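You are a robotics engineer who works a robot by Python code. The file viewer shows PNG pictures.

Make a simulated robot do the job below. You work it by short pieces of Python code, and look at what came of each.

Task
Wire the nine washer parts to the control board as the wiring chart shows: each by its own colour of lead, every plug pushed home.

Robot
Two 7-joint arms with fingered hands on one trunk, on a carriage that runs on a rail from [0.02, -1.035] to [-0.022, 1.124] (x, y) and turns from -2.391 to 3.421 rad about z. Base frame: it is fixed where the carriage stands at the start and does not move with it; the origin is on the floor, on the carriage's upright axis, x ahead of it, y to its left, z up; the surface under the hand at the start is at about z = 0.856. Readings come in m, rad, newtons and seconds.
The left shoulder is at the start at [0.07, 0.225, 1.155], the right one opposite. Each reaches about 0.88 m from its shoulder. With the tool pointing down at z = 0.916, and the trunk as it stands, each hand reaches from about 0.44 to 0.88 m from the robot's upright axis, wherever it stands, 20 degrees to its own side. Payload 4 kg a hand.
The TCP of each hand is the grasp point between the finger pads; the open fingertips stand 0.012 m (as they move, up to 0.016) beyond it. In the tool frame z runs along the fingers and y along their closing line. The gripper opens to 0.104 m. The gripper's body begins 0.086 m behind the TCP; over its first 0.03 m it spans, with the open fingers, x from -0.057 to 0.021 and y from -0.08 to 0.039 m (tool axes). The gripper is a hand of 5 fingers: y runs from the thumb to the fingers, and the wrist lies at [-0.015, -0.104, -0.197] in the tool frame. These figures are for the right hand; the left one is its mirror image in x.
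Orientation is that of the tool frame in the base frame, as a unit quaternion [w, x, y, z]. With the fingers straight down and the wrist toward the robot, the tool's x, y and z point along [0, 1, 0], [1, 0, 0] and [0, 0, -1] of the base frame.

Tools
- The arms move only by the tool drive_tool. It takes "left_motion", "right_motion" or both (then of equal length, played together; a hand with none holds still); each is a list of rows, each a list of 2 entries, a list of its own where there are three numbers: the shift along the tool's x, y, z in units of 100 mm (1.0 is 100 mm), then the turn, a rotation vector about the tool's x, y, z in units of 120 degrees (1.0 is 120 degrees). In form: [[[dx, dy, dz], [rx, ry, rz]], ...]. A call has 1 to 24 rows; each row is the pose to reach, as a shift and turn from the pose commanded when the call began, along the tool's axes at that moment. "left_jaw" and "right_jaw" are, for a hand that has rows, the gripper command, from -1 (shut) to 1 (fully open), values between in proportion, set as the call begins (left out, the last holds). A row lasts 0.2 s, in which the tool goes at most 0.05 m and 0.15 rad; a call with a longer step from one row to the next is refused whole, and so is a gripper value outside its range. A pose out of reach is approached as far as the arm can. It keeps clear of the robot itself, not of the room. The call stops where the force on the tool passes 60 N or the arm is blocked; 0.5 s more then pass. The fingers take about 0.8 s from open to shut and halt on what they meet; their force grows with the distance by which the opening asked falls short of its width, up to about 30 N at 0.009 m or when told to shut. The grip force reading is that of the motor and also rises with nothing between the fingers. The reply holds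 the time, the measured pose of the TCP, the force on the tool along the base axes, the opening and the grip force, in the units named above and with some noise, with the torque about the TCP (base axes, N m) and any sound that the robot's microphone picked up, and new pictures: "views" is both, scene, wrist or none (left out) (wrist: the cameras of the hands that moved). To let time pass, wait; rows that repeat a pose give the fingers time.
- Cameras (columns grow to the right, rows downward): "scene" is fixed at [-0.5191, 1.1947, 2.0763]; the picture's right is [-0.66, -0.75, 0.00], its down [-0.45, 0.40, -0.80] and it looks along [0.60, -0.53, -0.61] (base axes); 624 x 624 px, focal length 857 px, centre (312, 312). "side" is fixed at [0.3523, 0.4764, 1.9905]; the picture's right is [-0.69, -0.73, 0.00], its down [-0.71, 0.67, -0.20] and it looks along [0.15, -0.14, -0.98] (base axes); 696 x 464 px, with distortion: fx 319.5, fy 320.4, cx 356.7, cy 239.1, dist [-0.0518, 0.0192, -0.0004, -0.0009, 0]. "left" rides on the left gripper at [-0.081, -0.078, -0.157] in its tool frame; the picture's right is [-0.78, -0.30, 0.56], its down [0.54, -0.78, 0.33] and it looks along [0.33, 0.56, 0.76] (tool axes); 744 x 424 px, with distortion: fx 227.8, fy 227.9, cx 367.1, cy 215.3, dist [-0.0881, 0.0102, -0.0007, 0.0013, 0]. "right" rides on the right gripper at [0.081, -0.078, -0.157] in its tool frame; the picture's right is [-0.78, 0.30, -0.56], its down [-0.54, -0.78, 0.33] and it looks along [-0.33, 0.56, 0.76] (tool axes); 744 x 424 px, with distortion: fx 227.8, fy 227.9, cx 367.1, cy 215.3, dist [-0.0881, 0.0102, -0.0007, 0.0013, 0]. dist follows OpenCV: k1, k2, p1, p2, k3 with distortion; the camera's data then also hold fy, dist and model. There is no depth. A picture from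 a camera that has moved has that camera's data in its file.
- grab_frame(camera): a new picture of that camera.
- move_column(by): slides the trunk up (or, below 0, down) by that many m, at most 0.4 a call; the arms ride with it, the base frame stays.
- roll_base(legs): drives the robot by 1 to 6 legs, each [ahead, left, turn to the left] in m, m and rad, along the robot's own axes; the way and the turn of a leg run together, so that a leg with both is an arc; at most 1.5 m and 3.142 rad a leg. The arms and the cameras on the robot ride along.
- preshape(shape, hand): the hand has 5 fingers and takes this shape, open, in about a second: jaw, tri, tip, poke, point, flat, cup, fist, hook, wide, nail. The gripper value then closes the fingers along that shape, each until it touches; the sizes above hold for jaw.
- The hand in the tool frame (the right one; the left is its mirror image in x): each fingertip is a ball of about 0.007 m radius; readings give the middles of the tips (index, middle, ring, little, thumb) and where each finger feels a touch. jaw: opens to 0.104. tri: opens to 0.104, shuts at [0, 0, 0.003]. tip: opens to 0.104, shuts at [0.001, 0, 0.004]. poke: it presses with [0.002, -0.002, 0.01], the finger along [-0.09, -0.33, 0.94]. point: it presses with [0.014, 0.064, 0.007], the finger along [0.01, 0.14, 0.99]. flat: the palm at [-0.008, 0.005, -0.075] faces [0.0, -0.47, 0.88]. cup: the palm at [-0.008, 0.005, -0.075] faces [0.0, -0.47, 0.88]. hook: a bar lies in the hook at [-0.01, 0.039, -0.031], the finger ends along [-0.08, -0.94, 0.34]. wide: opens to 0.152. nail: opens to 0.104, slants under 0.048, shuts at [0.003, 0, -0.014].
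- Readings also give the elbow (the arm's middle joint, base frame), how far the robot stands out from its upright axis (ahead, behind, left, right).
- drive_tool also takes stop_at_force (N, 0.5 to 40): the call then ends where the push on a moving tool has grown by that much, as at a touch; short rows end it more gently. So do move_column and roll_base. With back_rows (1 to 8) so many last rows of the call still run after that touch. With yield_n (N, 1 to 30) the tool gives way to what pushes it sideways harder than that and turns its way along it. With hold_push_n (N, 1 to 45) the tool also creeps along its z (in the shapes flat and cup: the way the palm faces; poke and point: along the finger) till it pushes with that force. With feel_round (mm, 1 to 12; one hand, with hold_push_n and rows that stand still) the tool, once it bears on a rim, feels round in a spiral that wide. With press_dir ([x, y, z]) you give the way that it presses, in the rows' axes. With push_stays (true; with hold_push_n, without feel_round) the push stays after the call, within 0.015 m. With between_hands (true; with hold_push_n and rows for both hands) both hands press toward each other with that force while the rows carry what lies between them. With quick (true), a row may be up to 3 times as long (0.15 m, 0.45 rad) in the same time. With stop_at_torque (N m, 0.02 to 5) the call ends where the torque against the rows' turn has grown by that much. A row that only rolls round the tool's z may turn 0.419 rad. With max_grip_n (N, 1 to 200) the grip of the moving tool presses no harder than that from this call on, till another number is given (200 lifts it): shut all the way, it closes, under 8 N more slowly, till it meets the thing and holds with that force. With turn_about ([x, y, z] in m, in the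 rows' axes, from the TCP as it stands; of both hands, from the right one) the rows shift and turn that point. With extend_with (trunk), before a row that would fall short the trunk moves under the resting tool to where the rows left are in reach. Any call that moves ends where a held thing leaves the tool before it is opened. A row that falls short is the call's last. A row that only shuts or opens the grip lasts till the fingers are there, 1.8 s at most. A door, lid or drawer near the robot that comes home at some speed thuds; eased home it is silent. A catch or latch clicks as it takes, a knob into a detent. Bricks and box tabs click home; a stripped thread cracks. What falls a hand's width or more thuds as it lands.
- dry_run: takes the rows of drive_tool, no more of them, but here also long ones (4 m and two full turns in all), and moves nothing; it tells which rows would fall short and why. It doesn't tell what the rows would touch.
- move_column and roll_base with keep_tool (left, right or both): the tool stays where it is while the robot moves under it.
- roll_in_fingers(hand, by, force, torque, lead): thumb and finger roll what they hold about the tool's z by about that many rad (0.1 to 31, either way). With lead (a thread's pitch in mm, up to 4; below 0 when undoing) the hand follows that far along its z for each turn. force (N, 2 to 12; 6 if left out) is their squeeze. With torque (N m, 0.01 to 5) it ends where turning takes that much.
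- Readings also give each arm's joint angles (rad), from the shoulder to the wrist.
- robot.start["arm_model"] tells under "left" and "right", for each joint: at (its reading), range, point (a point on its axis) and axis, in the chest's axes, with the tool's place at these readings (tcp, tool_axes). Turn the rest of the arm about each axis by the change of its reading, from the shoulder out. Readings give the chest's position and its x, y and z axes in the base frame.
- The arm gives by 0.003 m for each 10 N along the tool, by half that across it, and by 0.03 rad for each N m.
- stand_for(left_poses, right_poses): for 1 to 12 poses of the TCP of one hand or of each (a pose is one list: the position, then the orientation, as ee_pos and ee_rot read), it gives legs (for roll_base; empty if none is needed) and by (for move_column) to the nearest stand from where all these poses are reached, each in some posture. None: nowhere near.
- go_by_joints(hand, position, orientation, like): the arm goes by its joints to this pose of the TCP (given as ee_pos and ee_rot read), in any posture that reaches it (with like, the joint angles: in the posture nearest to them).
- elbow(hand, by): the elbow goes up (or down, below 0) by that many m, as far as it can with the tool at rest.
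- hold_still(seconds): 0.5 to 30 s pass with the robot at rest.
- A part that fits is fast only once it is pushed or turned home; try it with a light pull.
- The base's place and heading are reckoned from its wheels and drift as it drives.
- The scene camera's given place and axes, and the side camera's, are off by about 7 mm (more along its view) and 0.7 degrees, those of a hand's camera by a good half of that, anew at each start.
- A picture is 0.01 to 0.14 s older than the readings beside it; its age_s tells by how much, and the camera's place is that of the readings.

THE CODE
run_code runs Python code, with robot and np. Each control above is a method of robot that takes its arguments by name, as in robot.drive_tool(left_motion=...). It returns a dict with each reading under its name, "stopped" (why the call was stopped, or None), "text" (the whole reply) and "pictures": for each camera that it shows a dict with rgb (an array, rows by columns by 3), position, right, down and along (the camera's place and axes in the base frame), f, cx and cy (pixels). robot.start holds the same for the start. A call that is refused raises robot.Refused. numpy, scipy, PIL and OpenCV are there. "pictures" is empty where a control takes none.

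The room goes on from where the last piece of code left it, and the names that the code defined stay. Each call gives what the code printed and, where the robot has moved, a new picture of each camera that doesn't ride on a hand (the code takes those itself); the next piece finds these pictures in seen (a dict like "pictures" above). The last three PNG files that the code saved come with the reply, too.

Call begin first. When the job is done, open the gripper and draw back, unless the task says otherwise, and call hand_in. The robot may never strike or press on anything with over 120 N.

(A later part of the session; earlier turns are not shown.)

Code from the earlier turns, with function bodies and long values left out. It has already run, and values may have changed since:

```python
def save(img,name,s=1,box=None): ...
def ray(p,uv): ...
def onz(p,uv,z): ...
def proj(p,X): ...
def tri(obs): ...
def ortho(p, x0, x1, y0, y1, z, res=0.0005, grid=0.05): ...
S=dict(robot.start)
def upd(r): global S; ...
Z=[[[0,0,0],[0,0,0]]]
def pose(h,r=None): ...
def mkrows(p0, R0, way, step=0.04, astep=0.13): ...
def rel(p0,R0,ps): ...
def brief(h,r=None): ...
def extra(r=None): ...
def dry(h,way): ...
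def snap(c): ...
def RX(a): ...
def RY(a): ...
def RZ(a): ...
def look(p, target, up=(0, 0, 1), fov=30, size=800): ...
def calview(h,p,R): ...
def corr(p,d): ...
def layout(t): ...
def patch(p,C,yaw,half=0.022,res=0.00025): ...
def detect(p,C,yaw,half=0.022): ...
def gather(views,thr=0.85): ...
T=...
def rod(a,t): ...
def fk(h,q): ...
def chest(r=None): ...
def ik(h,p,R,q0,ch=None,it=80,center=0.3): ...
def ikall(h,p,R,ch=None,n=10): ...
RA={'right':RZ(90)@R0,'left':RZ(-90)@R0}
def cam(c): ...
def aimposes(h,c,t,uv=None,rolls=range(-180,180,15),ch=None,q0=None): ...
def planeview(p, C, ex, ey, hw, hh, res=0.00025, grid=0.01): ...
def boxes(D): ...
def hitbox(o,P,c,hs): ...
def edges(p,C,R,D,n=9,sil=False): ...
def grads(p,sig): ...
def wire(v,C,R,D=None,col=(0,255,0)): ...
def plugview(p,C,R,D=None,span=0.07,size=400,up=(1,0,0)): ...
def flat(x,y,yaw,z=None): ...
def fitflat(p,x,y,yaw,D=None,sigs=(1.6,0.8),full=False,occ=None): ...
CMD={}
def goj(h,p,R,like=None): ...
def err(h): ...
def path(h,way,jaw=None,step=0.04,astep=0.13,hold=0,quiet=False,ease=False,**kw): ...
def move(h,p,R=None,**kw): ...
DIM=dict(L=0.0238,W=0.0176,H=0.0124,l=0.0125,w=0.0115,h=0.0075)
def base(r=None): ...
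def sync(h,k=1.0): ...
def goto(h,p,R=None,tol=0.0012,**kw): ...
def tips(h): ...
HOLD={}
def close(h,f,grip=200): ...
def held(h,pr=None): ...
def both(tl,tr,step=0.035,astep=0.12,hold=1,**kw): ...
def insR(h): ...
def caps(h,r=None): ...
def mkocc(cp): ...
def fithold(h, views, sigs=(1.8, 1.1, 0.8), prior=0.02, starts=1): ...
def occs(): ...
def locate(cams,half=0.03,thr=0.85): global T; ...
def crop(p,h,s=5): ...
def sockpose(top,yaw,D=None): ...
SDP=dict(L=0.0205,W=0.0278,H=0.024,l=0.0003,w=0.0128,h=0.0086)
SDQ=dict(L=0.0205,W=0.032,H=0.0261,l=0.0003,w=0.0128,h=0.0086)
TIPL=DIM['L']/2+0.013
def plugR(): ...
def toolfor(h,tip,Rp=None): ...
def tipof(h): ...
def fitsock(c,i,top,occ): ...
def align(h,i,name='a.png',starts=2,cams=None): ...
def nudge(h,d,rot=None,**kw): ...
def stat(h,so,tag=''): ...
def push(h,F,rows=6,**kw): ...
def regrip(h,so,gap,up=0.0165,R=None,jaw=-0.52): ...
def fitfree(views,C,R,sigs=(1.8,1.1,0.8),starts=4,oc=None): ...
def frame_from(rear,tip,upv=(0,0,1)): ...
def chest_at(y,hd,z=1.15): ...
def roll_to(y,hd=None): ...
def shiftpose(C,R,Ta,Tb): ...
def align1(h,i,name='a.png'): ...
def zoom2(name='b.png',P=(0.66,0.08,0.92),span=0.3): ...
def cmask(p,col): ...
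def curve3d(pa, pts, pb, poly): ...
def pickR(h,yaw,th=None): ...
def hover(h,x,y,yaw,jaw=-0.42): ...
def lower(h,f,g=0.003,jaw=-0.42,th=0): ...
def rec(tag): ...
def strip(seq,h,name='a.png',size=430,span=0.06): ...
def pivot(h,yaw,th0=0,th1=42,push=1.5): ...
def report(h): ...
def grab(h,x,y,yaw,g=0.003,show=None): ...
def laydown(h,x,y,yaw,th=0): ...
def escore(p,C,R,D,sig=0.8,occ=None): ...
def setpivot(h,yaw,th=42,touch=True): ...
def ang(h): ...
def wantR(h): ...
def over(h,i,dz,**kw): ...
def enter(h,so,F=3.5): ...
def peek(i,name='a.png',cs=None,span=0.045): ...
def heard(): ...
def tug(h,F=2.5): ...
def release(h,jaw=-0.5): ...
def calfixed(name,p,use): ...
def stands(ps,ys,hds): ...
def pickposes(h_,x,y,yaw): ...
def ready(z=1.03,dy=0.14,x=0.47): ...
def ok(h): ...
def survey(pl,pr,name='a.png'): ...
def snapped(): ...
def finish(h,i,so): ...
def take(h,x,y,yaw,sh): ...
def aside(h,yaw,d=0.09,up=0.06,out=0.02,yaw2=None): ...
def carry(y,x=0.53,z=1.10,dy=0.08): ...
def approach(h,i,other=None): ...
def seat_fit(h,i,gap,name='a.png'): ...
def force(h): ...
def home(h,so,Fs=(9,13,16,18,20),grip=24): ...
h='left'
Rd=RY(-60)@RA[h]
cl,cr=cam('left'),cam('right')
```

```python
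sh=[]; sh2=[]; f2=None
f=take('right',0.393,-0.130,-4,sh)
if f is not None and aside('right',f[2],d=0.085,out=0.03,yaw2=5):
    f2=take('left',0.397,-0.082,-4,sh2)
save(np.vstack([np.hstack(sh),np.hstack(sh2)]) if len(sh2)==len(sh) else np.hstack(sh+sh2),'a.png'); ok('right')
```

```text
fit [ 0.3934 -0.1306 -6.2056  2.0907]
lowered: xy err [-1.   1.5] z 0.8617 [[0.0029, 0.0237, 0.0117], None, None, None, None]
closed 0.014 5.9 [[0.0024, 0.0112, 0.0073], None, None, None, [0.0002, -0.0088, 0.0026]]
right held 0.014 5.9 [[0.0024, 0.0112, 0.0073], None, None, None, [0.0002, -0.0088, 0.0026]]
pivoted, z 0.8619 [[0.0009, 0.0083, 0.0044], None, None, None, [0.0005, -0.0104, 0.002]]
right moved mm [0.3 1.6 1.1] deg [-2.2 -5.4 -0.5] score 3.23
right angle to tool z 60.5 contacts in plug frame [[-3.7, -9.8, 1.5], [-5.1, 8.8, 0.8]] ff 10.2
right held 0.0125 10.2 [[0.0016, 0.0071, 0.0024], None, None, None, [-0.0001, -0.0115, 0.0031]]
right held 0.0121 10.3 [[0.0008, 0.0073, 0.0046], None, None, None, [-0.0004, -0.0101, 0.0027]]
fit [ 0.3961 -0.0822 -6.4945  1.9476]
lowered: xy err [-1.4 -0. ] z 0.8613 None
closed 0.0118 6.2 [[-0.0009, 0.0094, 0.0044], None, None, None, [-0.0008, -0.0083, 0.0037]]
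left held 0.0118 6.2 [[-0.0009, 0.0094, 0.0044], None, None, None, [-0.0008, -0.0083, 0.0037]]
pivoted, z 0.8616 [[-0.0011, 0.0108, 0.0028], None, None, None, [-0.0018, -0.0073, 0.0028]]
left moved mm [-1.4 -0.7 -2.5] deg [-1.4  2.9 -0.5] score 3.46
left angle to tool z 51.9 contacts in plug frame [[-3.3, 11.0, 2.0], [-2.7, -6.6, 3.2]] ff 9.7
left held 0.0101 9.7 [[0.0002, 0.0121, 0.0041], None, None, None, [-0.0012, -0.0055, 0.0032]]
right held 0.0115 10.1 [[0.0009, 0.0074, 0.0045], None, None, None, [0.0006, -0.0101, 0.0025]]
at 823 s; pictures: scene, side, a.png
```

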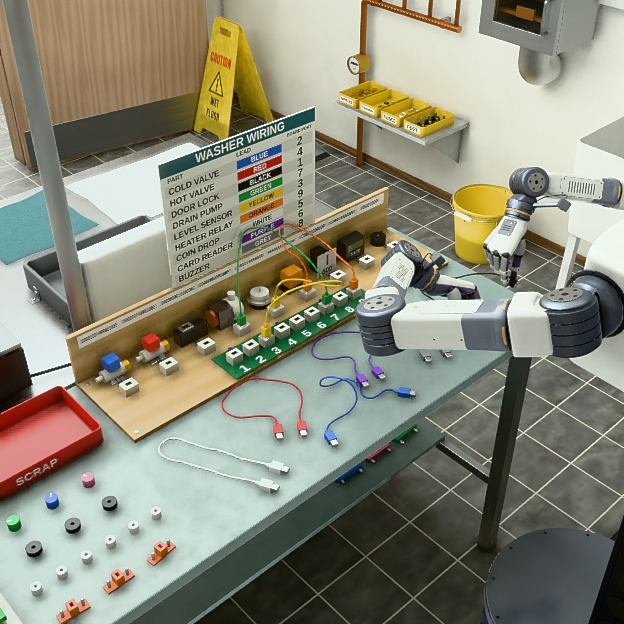

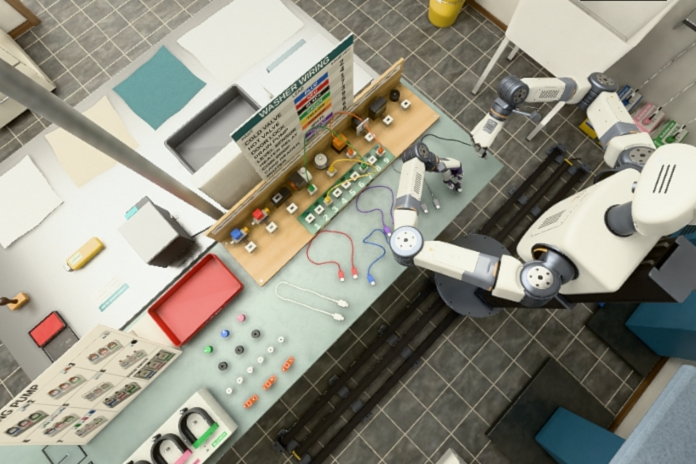

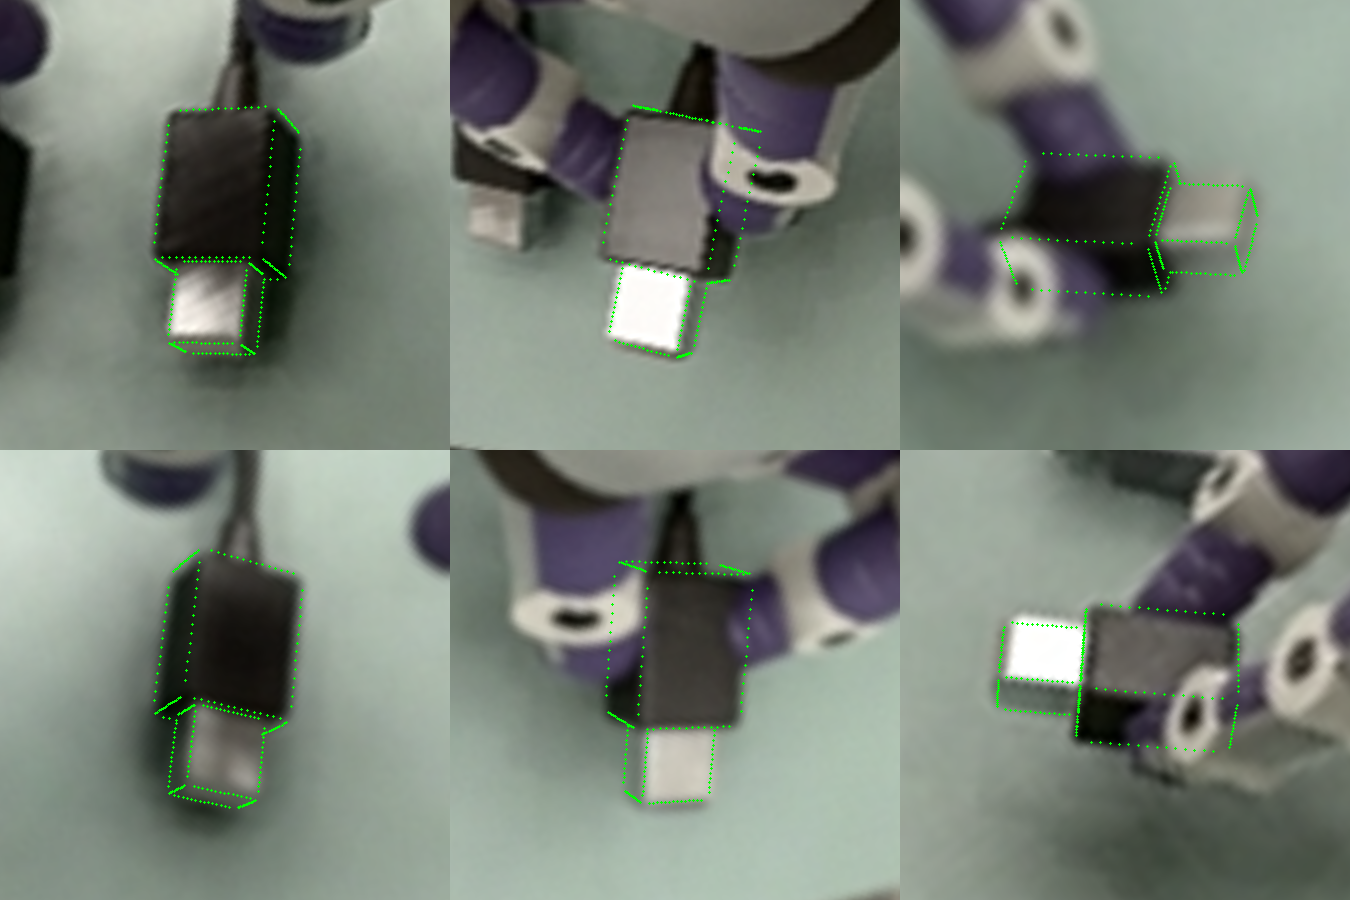

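```python
h='left'; move(h,CMD[h][0]+[0.025,0,0.06],pickR(h,-3,10),step=0.012,quiet=True); ok(h)
both(([0.46,-0.05,1.03],pickR('left',0,-8)),([0.46,-0.19,1.03],pickR('right',0,-8)),step=0.015,astep=0.08)
if carry(0.38,z=1.11,dy=0.075):
    survey([0.66,0.42,1.02],[0.62,0.28,1.04])
    zoom2('b.png',(0.70,0.33,0.98),0.45)
```

```text
left held 0.0116 10.0 [[-0.0006, 0.0117, 0.0042], None, None, None, [-0.0015, -0.0071, 0.0019]]
left t 831.0 pos [0.4592, -0.0516, 1.0288] F [-0.2, 0.2, -0.2] M [-0.01, -0.01, 0.02] w 0.0117 ff 9.8 stop None
right t 831.0 pos [0.4613, -0.1881, 1.0298] F [0.2, 0.2, 0.2] M [0.0, 0.02, -0.01] w 0.0113 ff 10.0 stop None
   > left_touch: [[-0.0012, 0.0115, 0.0038], -, -, -, [-0.0006, -0.0073, 0.003]]
   > right_touch: [[0.0008, 0.008, 0.0041], -, -, -, [0.0007, -0.0101, 0.003]]
left t 833.9 pos [0.5299, -0.0328, 1.1101] F [-0.1, 0.0, 0.6] M [-0.01, 0.01, -0.01] w 0.0116 ff 10.5 stop None
right t 833.9 pos [0.5297, -0.1831, 1.1096] F [-0.4, -0.3, 0.4] M [-0.01, 0.04, 0.01] w 0.0107 ff 10.3 stop None
   > left_touch: [[-0.0004, 0.0109, 0.0045], -, -, -, [-0.001, -0.0071, 0.0031]]
   > right_touch: [[0.0014, 0.0082, 0.004], -, -, -, [-0.0001, -0.0098, 0.003]]
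left held 0.0116 10.5 [[-0.0004, 0.0109, 0.0045], None, None, None, [-0.001, -0.0071, 0.0031]]
right held 0.0107 10.3 [[0.0014, 0.0082, 0.004], None, None, None, [-0.0001, -0.0098, 0.003]]
base [-0.0101  0.3723  0.002 ] None
   > left_touch: [[-0.0013, 0.0111, 0.0038], -, -, -, [-0.0013, -0.0062, 0.0033]]
   > right_touch: [[0.001, 0.0082, 0.0035], -, -, -, [0.0011, -0.0105, 0.0023]]
left held 0.0116 9.9 [[-0.0013, 0.0104, 0.0037], None, None, None, [-0.0002, -0.0064, 0.0024]]
right held 0.0121 10.3 [[0.0017, 0.008, 0.0037], None, None, None, [0.0019, -0.0105, 0.002]]
left t 840.5 pos [0.6582, 0.4206, 1.0192] F [0.2, -0.3, -0.3] M [-0.01, 0.0, -0.01] w 0.0106 ff 10.4 stop None
right t 840.5 pos [0.6197, 0.281, 1.0405] F [0.1, 0.5, -0.3] M [0.01, 0.06, 0.0] w 0.0121 ff 9.7 stop None
   > left_touch: [[-0.0004, 0.0108, 0.0042], -, -, -, [-0.0002, -0.0079, 0.0032]]
   > right_touch: [[0.001, 0.008, 0.0046], -, -, -, [0.0006, -0.0105, 0.0027]]
board [0.6837 0.2023 0.8894 0.0262] [(0, [0, 1, 3, 4, 10, 11], [-0.6, 0.3]), (1, [1, 3, 4, 5, 11], [-0.4, -0.4])]
left held 0.0106 10.4 [[-0.0004, 0.0108, 0.0042], None, None, None, [-0.0002, -0.0079, 0.0032]]
left moved mm [ 0.3 -0.4  5.8] deg [  0.7 -19.7   7.5] score 2.78
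left angle to tool z 71.6 contacts in plug frame [[-2.8, 10.4, -2.6], [-5.7, -8.0, -1.5]] ff 10.4
right held 0.0121 9.7 [[0.001, 0.008, 0.0046], None, None, None, [0.0006, -0.0105, 0.0027]]
right moved mm [-0.1 -0.1 -1.7] deg [ 7.5 -7.3  2.7] score 3.66
right angle to tool z 67.9 contacts in plug frame [[-3.3, -10.1, 2.8], [-3.8, 8.5, 2.6]] ff 9.7
at 845 s; pictures: scene, side, a.png, b.png
```

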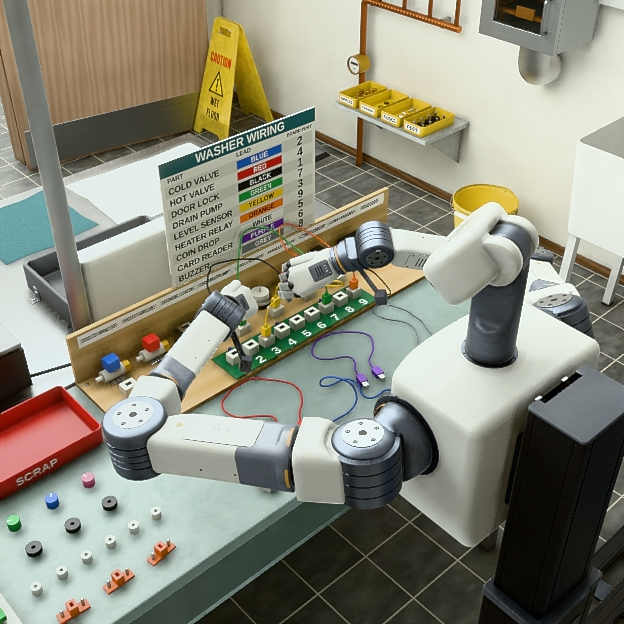

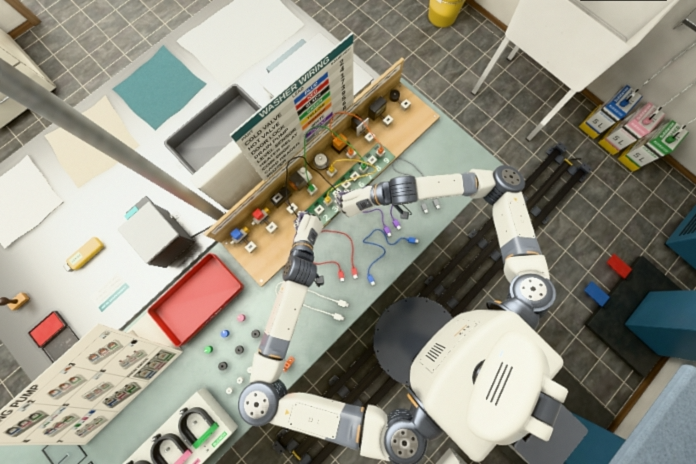

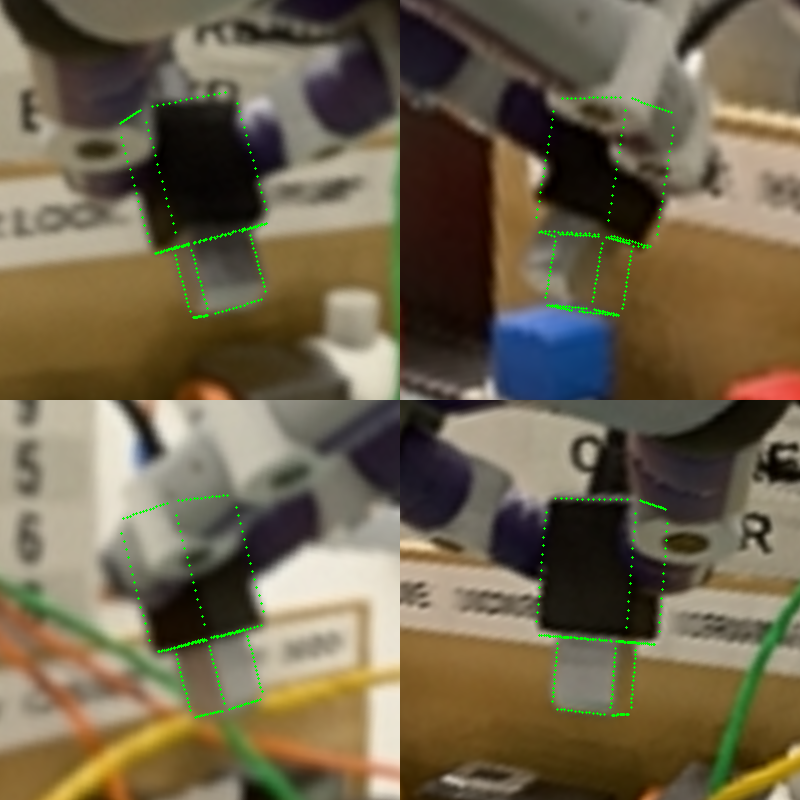

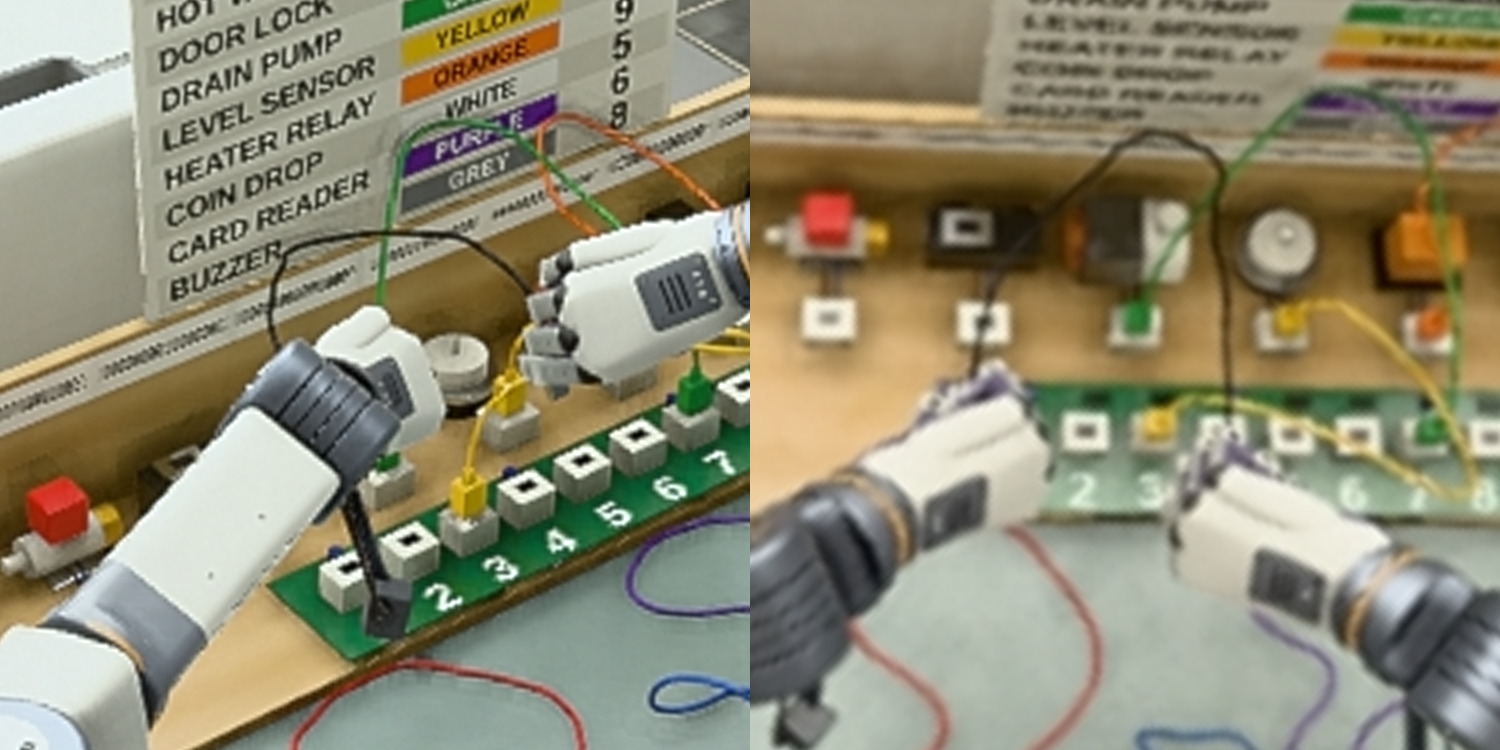

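```python
def holdscore(h,cs,oc):
    C,R=held(h); return sum(escore(c_,C,R,DIM,0.8,oc) for c_ in cs)
def refit(h,cs=None,angs=(50,60,70,80,90),name='a.png'):
    cs=cs or [cam('left'),cam('right')]; oc=occs(); t=S.get(h+'_touch'); gm=np.mean([t[0],t[4]],0); best=None
    for a in angs:
        Rrel=(RY(-a)@RA[h]).T@np.array([[0,0,-1.],[0,-1,0],[-1,0,0]])
        HOLD[h]=(gm+Rrel@[0.004,0,-0.0015],Rrel)
        fithold(h,[(c_,pose(h),oc) for c_ in cs],starts=1,prior=0.05); sc=holdscore(h,cs,oc)
        C_,R_=HOLD[h]; q=R_.T@(gm-C_); sc-=0.02*((q[1]*1000)**2+max(0,abs(q[2]*1000-1.5)-2)**2)
        if best is None or sc>best[0]: best=(sc,HOLD[h])
    HOLD[h]=best[1]; report(h)
    save(np.hstack([plugview(c_,*held(h),size=600,up=(0,0,1)) for c_ in cs]),name)
refit('left')
```

```text
left moved mm [-2.1  1.7  2.9] deg [ -1.9 -10.    5.1] score 1.54
left moved mm [-2.   0.3  7.1] deg [0.6 0.9 0.9] score 1.68
left moved mm [-0.8  0.8  5. ] deg [ 0.8 -0.9 -0.1] score 2.2
left moved mm [0.4 0.4 4.5] deg [-2.1 -9.7  4.5] score 2.56
left moved mm [0.7 0.5 3.4] deg [-0.4 -8.   0.5] score 2.89
left angle to tool z 98.0 contacts in plug frame [[-4.8, 8.9, -1.7], [-5.0, -9.8, -0.8]] ff 10.4
at 849 s; pictures: a.png
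```

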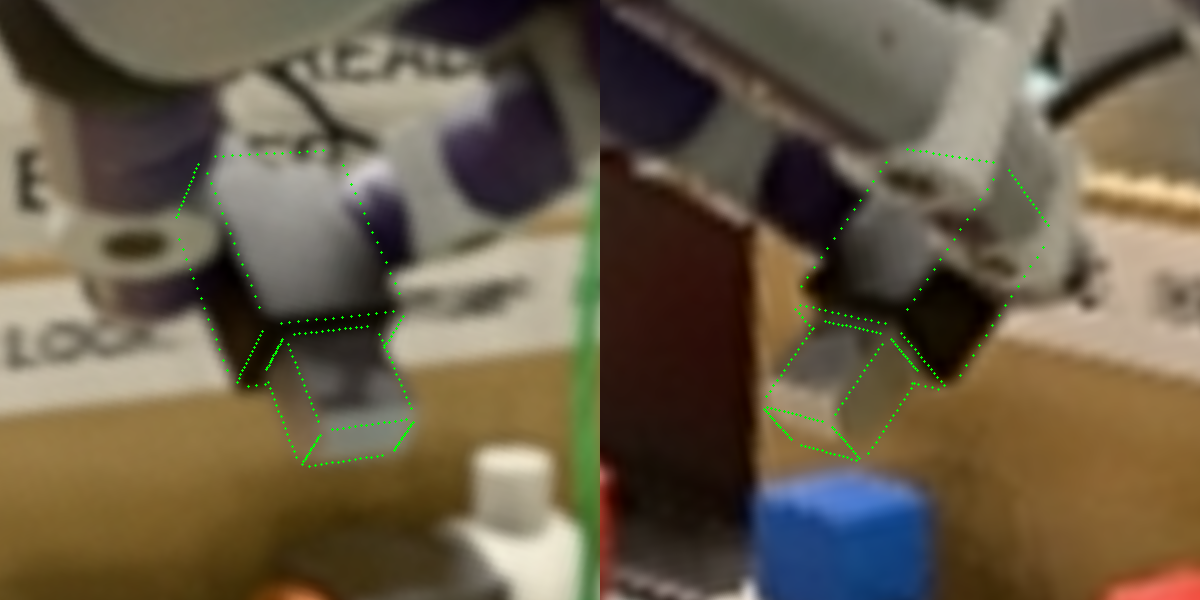

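```python
upd(robot.drive_tool(left_motion=Z*2,right_motion=Z*2,left_jaw=-1,right_jaw=-1,max_grip_n=13))
cs=[cam('left'),cam('right')]; oc=occs(); ims=[]
for h in('left','right'):
    ok(h); fithold(h,[(c_,pose(h),oc) for c_ in cs],starts=4); report(h)
    ims.append(np.hstack([plugview(c_,*held(h),size=400,up=(0,0,1)) for c_ in cs]))
save(np.vstack(ims),'a.png'); zoom2('b.png',(0.70,0.33,0.98),0.45); print(SDP,SDQ)
```

```text
left held 0.0105 12.5 [[-0.0006, 0.0118, 0.0036], None, None, None, [-0.0008, -0.0066, 0.0026]]
left moved mm [0.2 1.2 0.8] deg [-2.6 -8.   1.2] score 3.32
left angle to tool z 106.0 contacts in plug frame [[-4.8, 8.9, -0.9], [-4.9, -9.6, -0.9]] ff 12.5
right held 0.0118 12.8 [[0.0004, 0.0084, 0.0035], None, None, None, [0.0, -0.0103, 0.0024]]
right moved mm [-0.4  0.8 -0.7] deg [-0.7  0.1  0.9] score 3.6
right angle to tool z 67.9 contacts in plug frame [[-4.1, -11.2, 4.1], [-4.0, 7.6, 3.4]] ff 12.8
{'L': 0.0205, 'W': 0.0278, 'H': 0.024, 'l': 0.0003, 'w': 0.0128, 'h': 0.0086} {'L': 0.0205, 'W': 0.032, 'H': 0.0261, 'l': 0.0003, 'w': 0.0128, 'h': 0.0086}
at 858 s; pictures: scene, side, a.png, b.png
```

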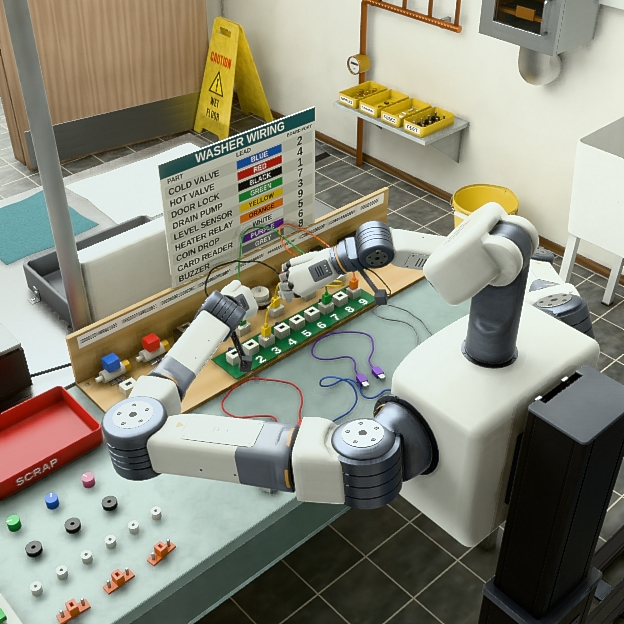

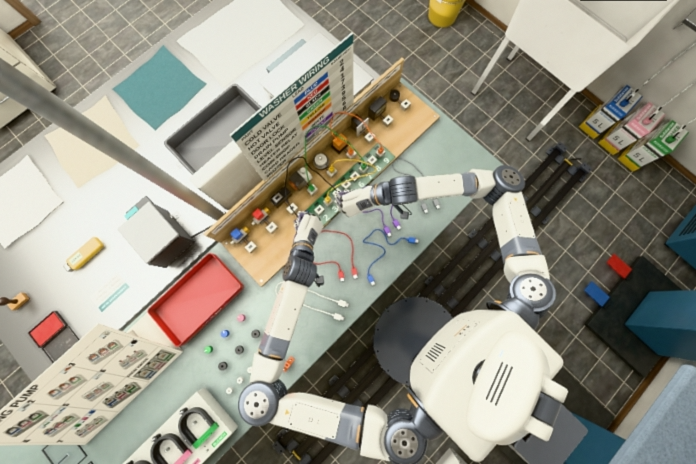

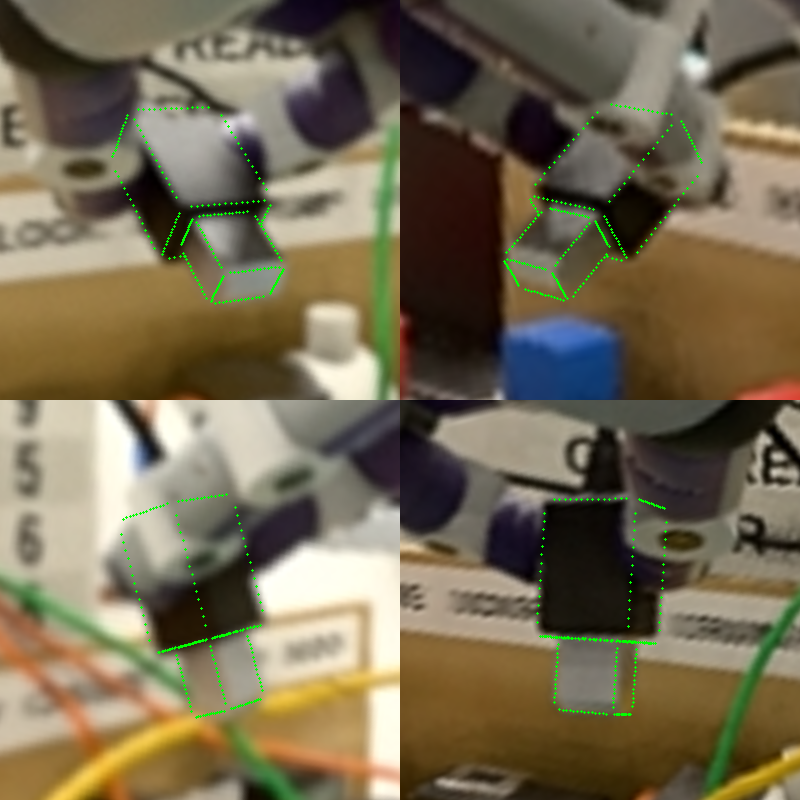

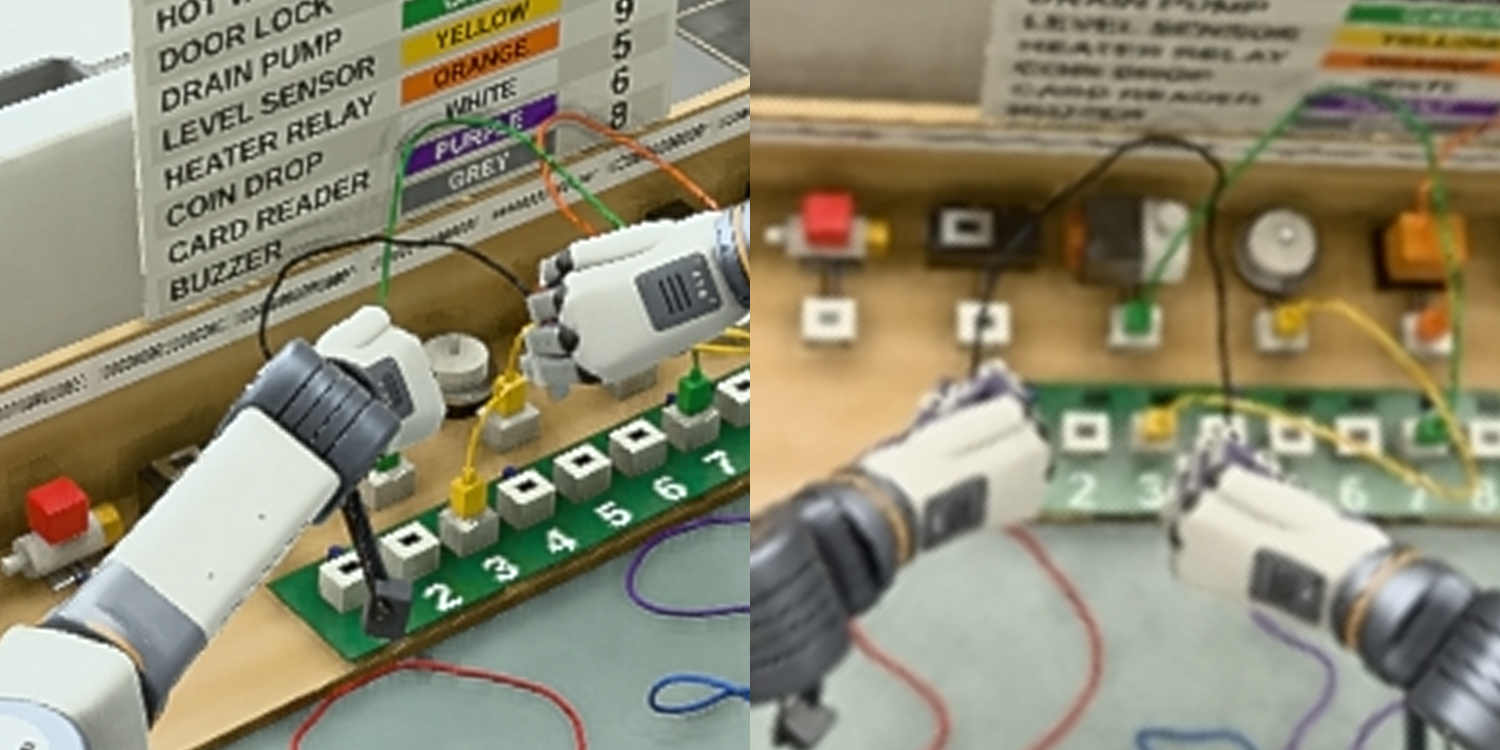

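```python
both(([0.725,0.395,0.945],insR('left')),([0.635,0.27,1.035],insR('right')),step=0.012,astep=0.08,stop_at_force=6)
ok('left'); ok('right'); refit('left',angs=(65,80,95,110)); zoom2('b.png',(0.72,0.35,0.98),0.4); print(S['time'] if 'time' in S else '')
```

```text
left t 866.6 pos [0.7262, 0.3955, 0.9431] F [0.8, -0.7, -0.5] M [-0.01, 0.02, -0.04] w 0.01 ff 12.4 stop None
right t 866.6 pos [0.635, 0.2698, 1.0342] F [0.1, -0.1, -0.3] M [-0.01, 0.0, -0.03] w 0.012 ff 12.9 stop None
   > left_touch: [[-0.0014, 0.009, 0.0036], -, -, -, [-0.0008, -0.0082, 0.003]]
   > right_touch: [[0.0015, 0.0082, 0.0026], -, -, -, [0.0024, -0.0102, 0.0024]]
left held 0.01 12.4 [[-0.0014, 0.009, 0.0036], None, None, None, [-0.0008, -0.0082, 0.003]]
right held 0.012 12.9 [[0.0015, 0.0082, 0.0026], None, None, None, [0.0024, -0.0102, 0.0024]]
left moved mm [ 0.5 -0.2  2.8] deg [ 0.9 -8.1 10.8] score 1.85
left moved mm [0.9 0.1 1.3] deg [-0.1  5.4  9. ] score 1.8
left moved mm [ 4.  -1.1  2.9] deg [ 1.9 -1.5 -4.4] score 1.66
left moved mm [1.9 1.9 3. ] deg [ 0.4 -7.7  4.4] score 2.72
left angle to tool z 117.8 contacts in plug frame [[-5.4, 7.1, -1.2], [-7.0, -10.0, -0.1]] ff 12.4
at 870 s; pictures: scene, side, a.png, b.png
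```

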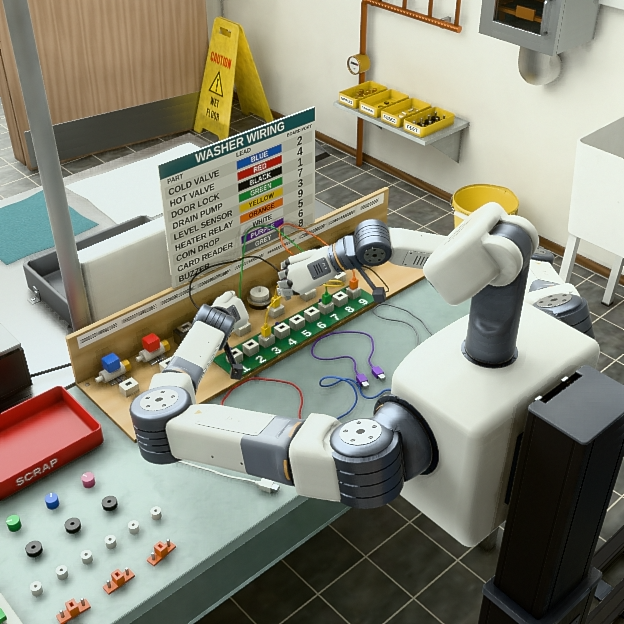

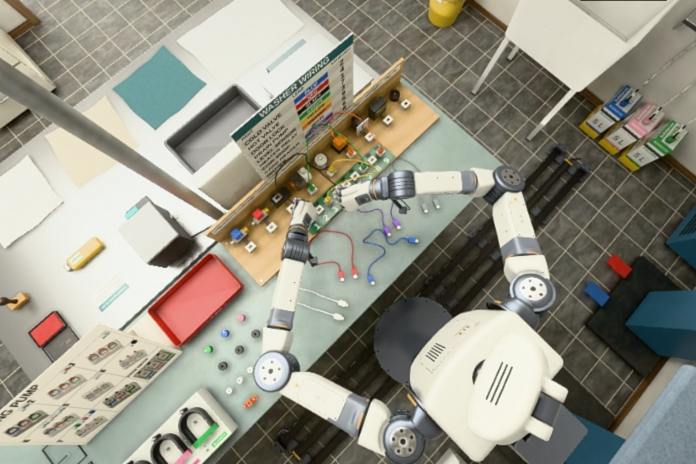

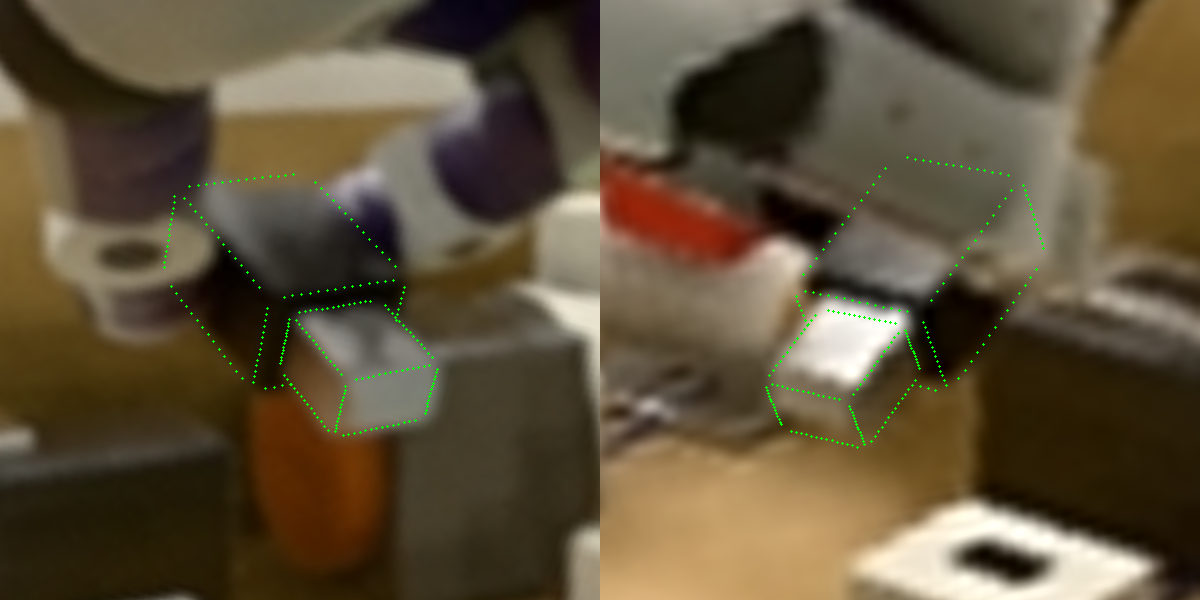

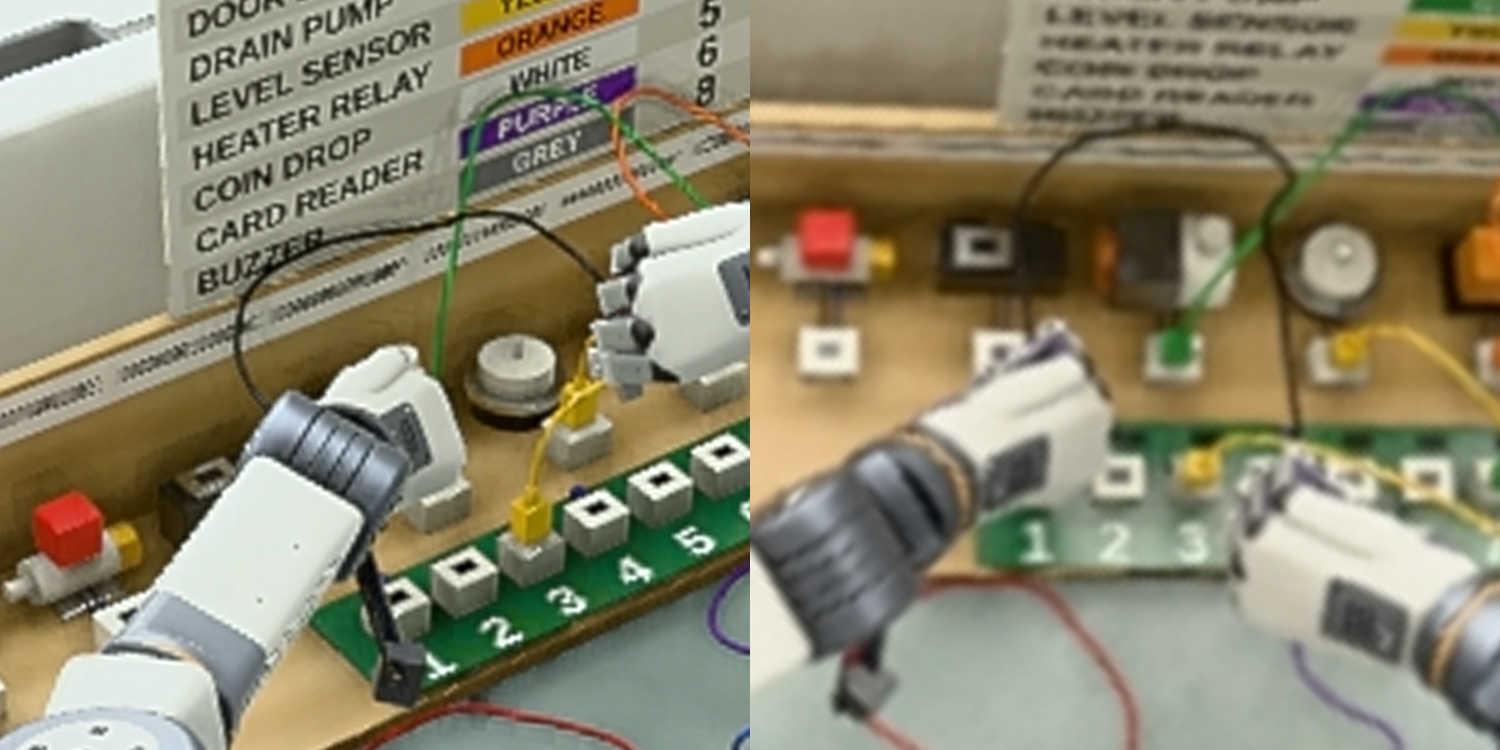

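```python
h='left'
def edgeE(h):
    C,R=held(h); n=R[:,2] if R[2,2]<0 else -R[:,2]
    return C+R[:,0]*TIPL+n*DIM['h']/2
top=layout(T)[11]; C,Rp=held(h)
# square the plug's width axis to the socket
wy=Rp[:,1]*np.sign(Rp[1,1]); want=RZ(np.degrees(T[3]))[:,1]; rv=np.degrees(np.cross(wy,want)); print('square by',rv.round(1))
nudge(h,[0,0,0],rot=rv*0.7,hold=0)
d=top+[0,0,0.008]-edgeE(h)
path(h,[(CMD[h][0]+[d[0],d[1],d[2]+0.012],CMD[h][1]),(CMD[h][0]+d,CMD[h][1])],step=0.008,stop_at_force=3,hold=1,quiet=True); sync(h,0.5); print(S['stopped'])
ok(h); so=align(h,11,starts=3); report(h); print('E-socket',((edgeE(h)-so)*1000).round(1))
```

```text
square by [ 2.5  0.1 -3.4]
None
left held 0.0097 13.0 [[-0.0007, 0.0097, 0.0029], None, None, None, [-0.0011, -0.0081, 0.0036]]
socket seen off by [-0.5 -1.3]; socket seen off by [-0.2  0.4]; left moved mm [-0.7 -0.6 -0.3] deg [ 1.7  3.  -3.8] score 2.62
socket-layout [ 0.4  0.6 -0.7] [0.8 0.4] tip-socket [-2.7  1.2  7.5] rot [-0.9 62.3 -2.9]
left angle to tool z 114.7 contacts in plug frame [[-5.5, 8.1, -0.4], [-5.6, -9.7, -0.5]] ff 13.0
E-socket [-0.9  1.1  4.1]
at 874 s; pictures: scene, side, a.png
```

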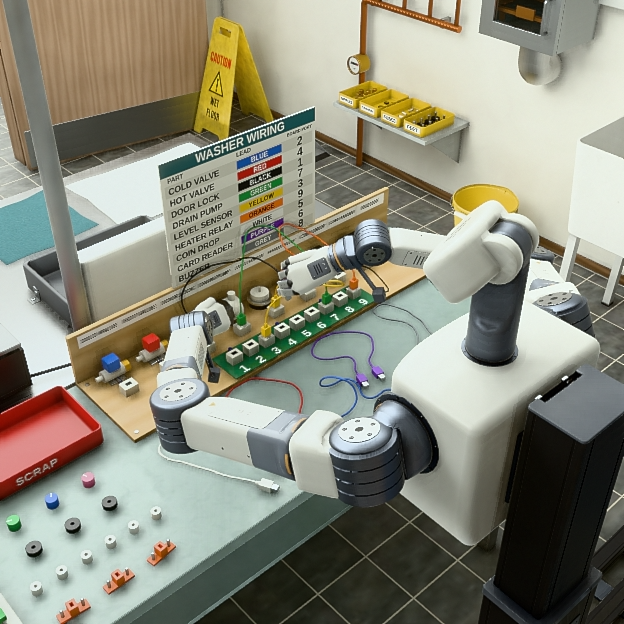

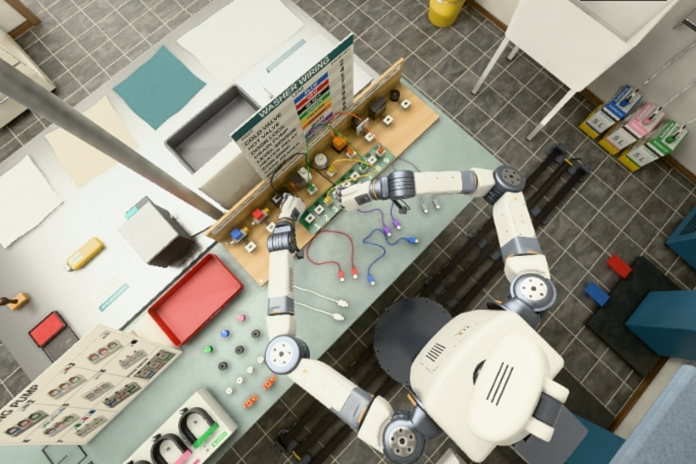

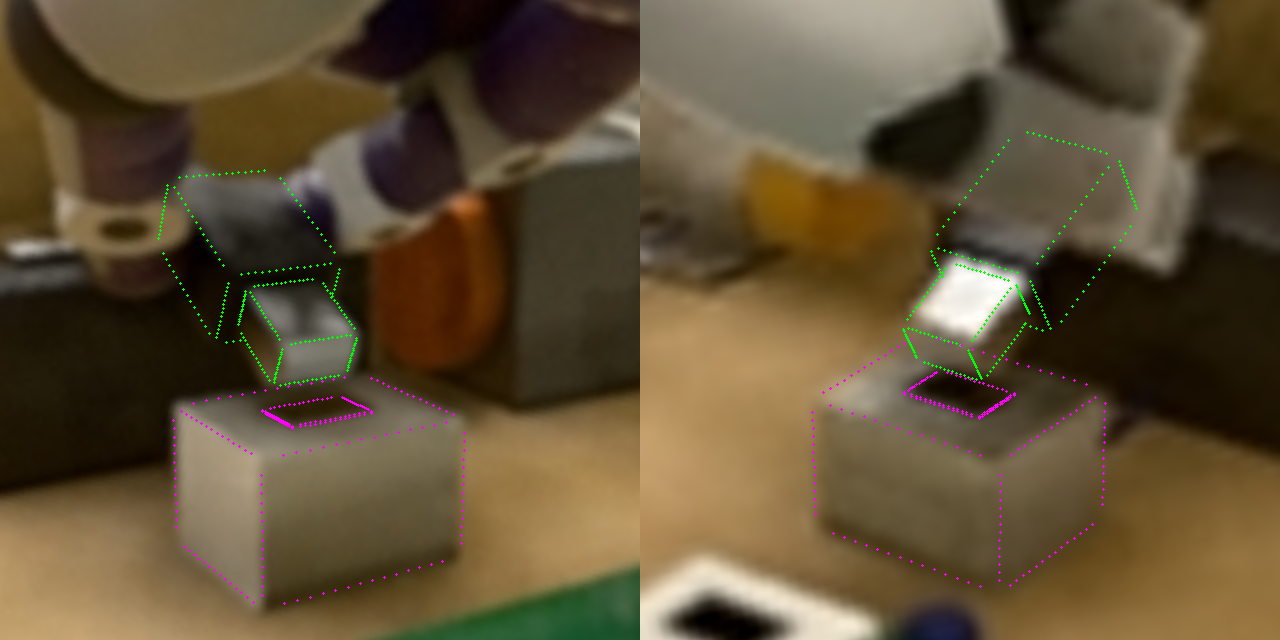

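```python
d=so-edgeE(h)
nudge(h,[d[0]-0.0012,d[1],-0.002],rot=[0.5,0,2],hold=1); print(((edgeE(h)-so)*1000).round(1))
d=so-edgeE(h)
nudge(h,[0.7*(d[0]-0.002),0.7*d[1],d[2]-0.003],step=0.0015,stop_at_force=2.5,hold=1); print(((edgeE(h)-so)*1000).round(1),force(h),S['stopped'])
peek(11,'b.png')
d=so-edgeE(h)
nudge(h,[d[0]-0.0055,0,0],step=0.001,stop_at_force=2,hold=1); print(((edgeE(h)-so)*1000).round(1),force(h),S['stopped'])
peek(11,'a.png')
```

```text
[-0.9 -0.3  2.5]
[ 0.1  0.2 -0.6] [0.1 0.7 0.5] None
[-2.5  0.8 -0.1] [ 2.1 -0.2  1. ] stopped in row 5 (left hand): the force on the tool changed by as much as was asked; the commanded pose now lies on the row's line, as far along as the tool got
at 877 s; pictures: scene, side, b.png, a.png
```

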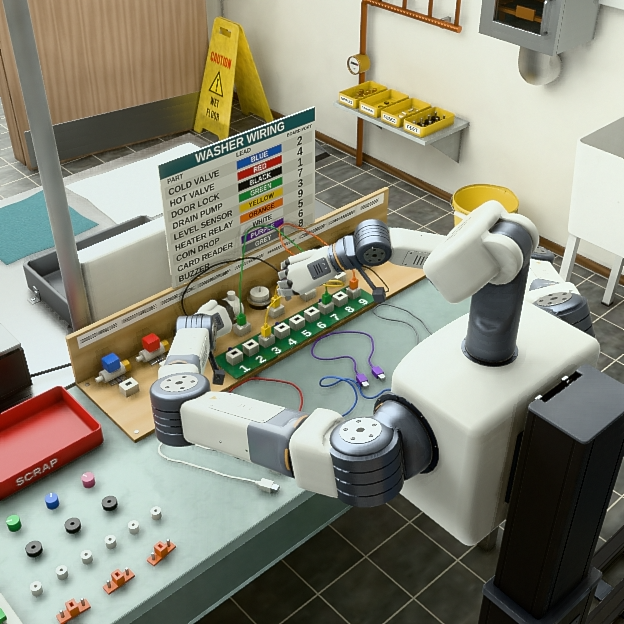

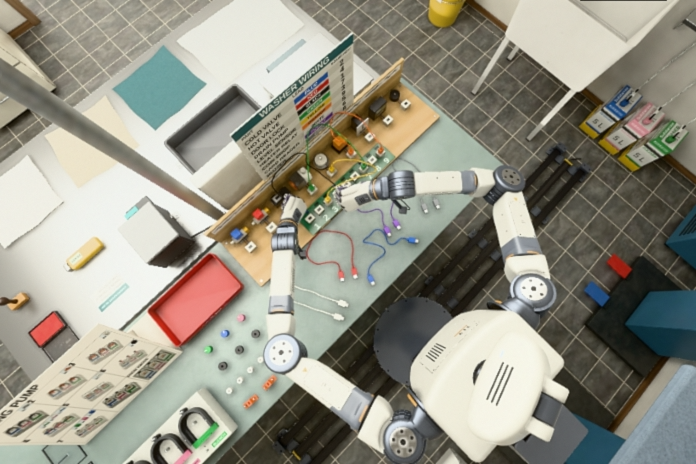

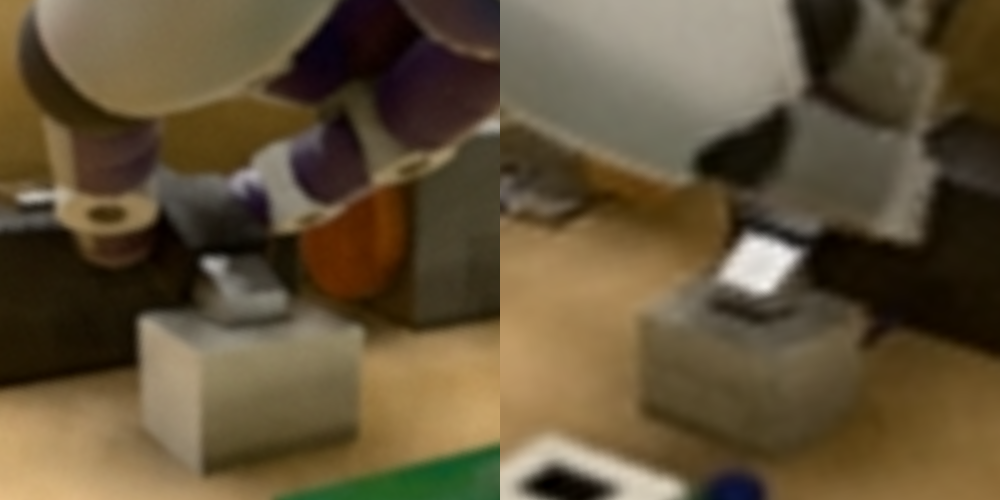

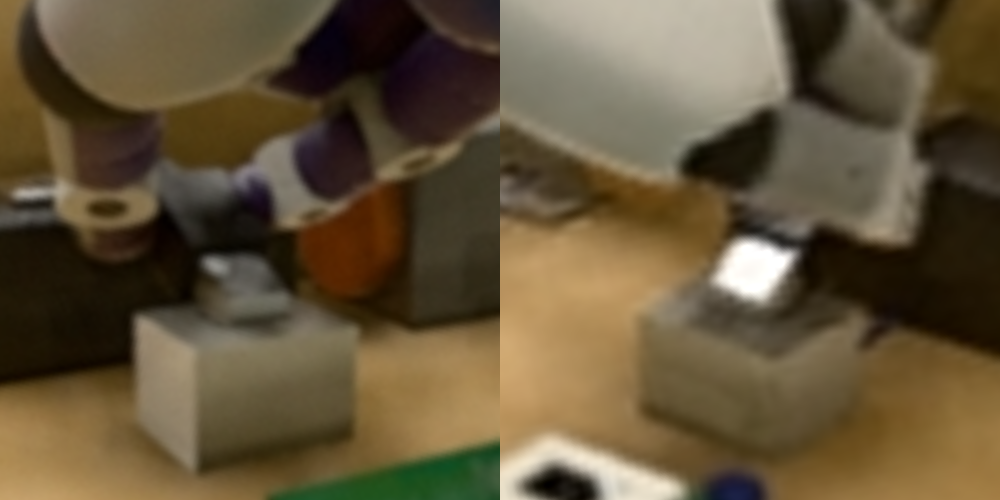

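```python
def pinchpt(h):
    p,R=pose(h); t=S[h+'_touch']; return p+R@np.mean([t[0],t[4]],0)
def standup(h,total,seg=10,Ft=2.0):
    E=edgeE(h); done=0
    while done<total-0.1:
        a=min(seg,total-done); P=pinchpt(h); r=P-E; u_=r/np.linalg.norm(r); f=force(h); fa=f@u_
        Q=RY(-a); r2=Q@r; r2*=1-np.clip((Ft-fa)*0.0005,-0.001,0.0015)/np.linalg.norm(r)
        C,Rp=held(h); C2=E+Q@(C-E); Rp2=Q@Rp
        nudge(h,r2-r,step=0.002,hold=2)
        p,R=pose(h); g=np.mean([S[h+'_touch'][0],S[h+'_touch'][4]],0); c0,R0h=HOLD[h]; Rn=R.T@Rp2
        HOLD[h]=(g+Rn@(R0h.T@(c0-g)),Rn); done+=a
        print(done,'F',force(h),'E-socket',((edgeE(h)-so)*1000).round(1),'ang',round(ang(h),1))
        if np.linalg.norm(force(h))>6: break
standup(h,30); peek(11)
```

```text
10 F [ 2.26 -0.54  0.68] E-socket [-2.7 -1.2 -1.3] ang 104.7
20 F [-0.45 -0.05  0.18] E-socket [-2.9 -0.8 -1.2] ang 94.7
30 F [ 0.12 -0.47  0.13] E-socket [-3.6 -0.  -3. ] ang 84.7
at 880 s; pictures: scene, side, a.png
```

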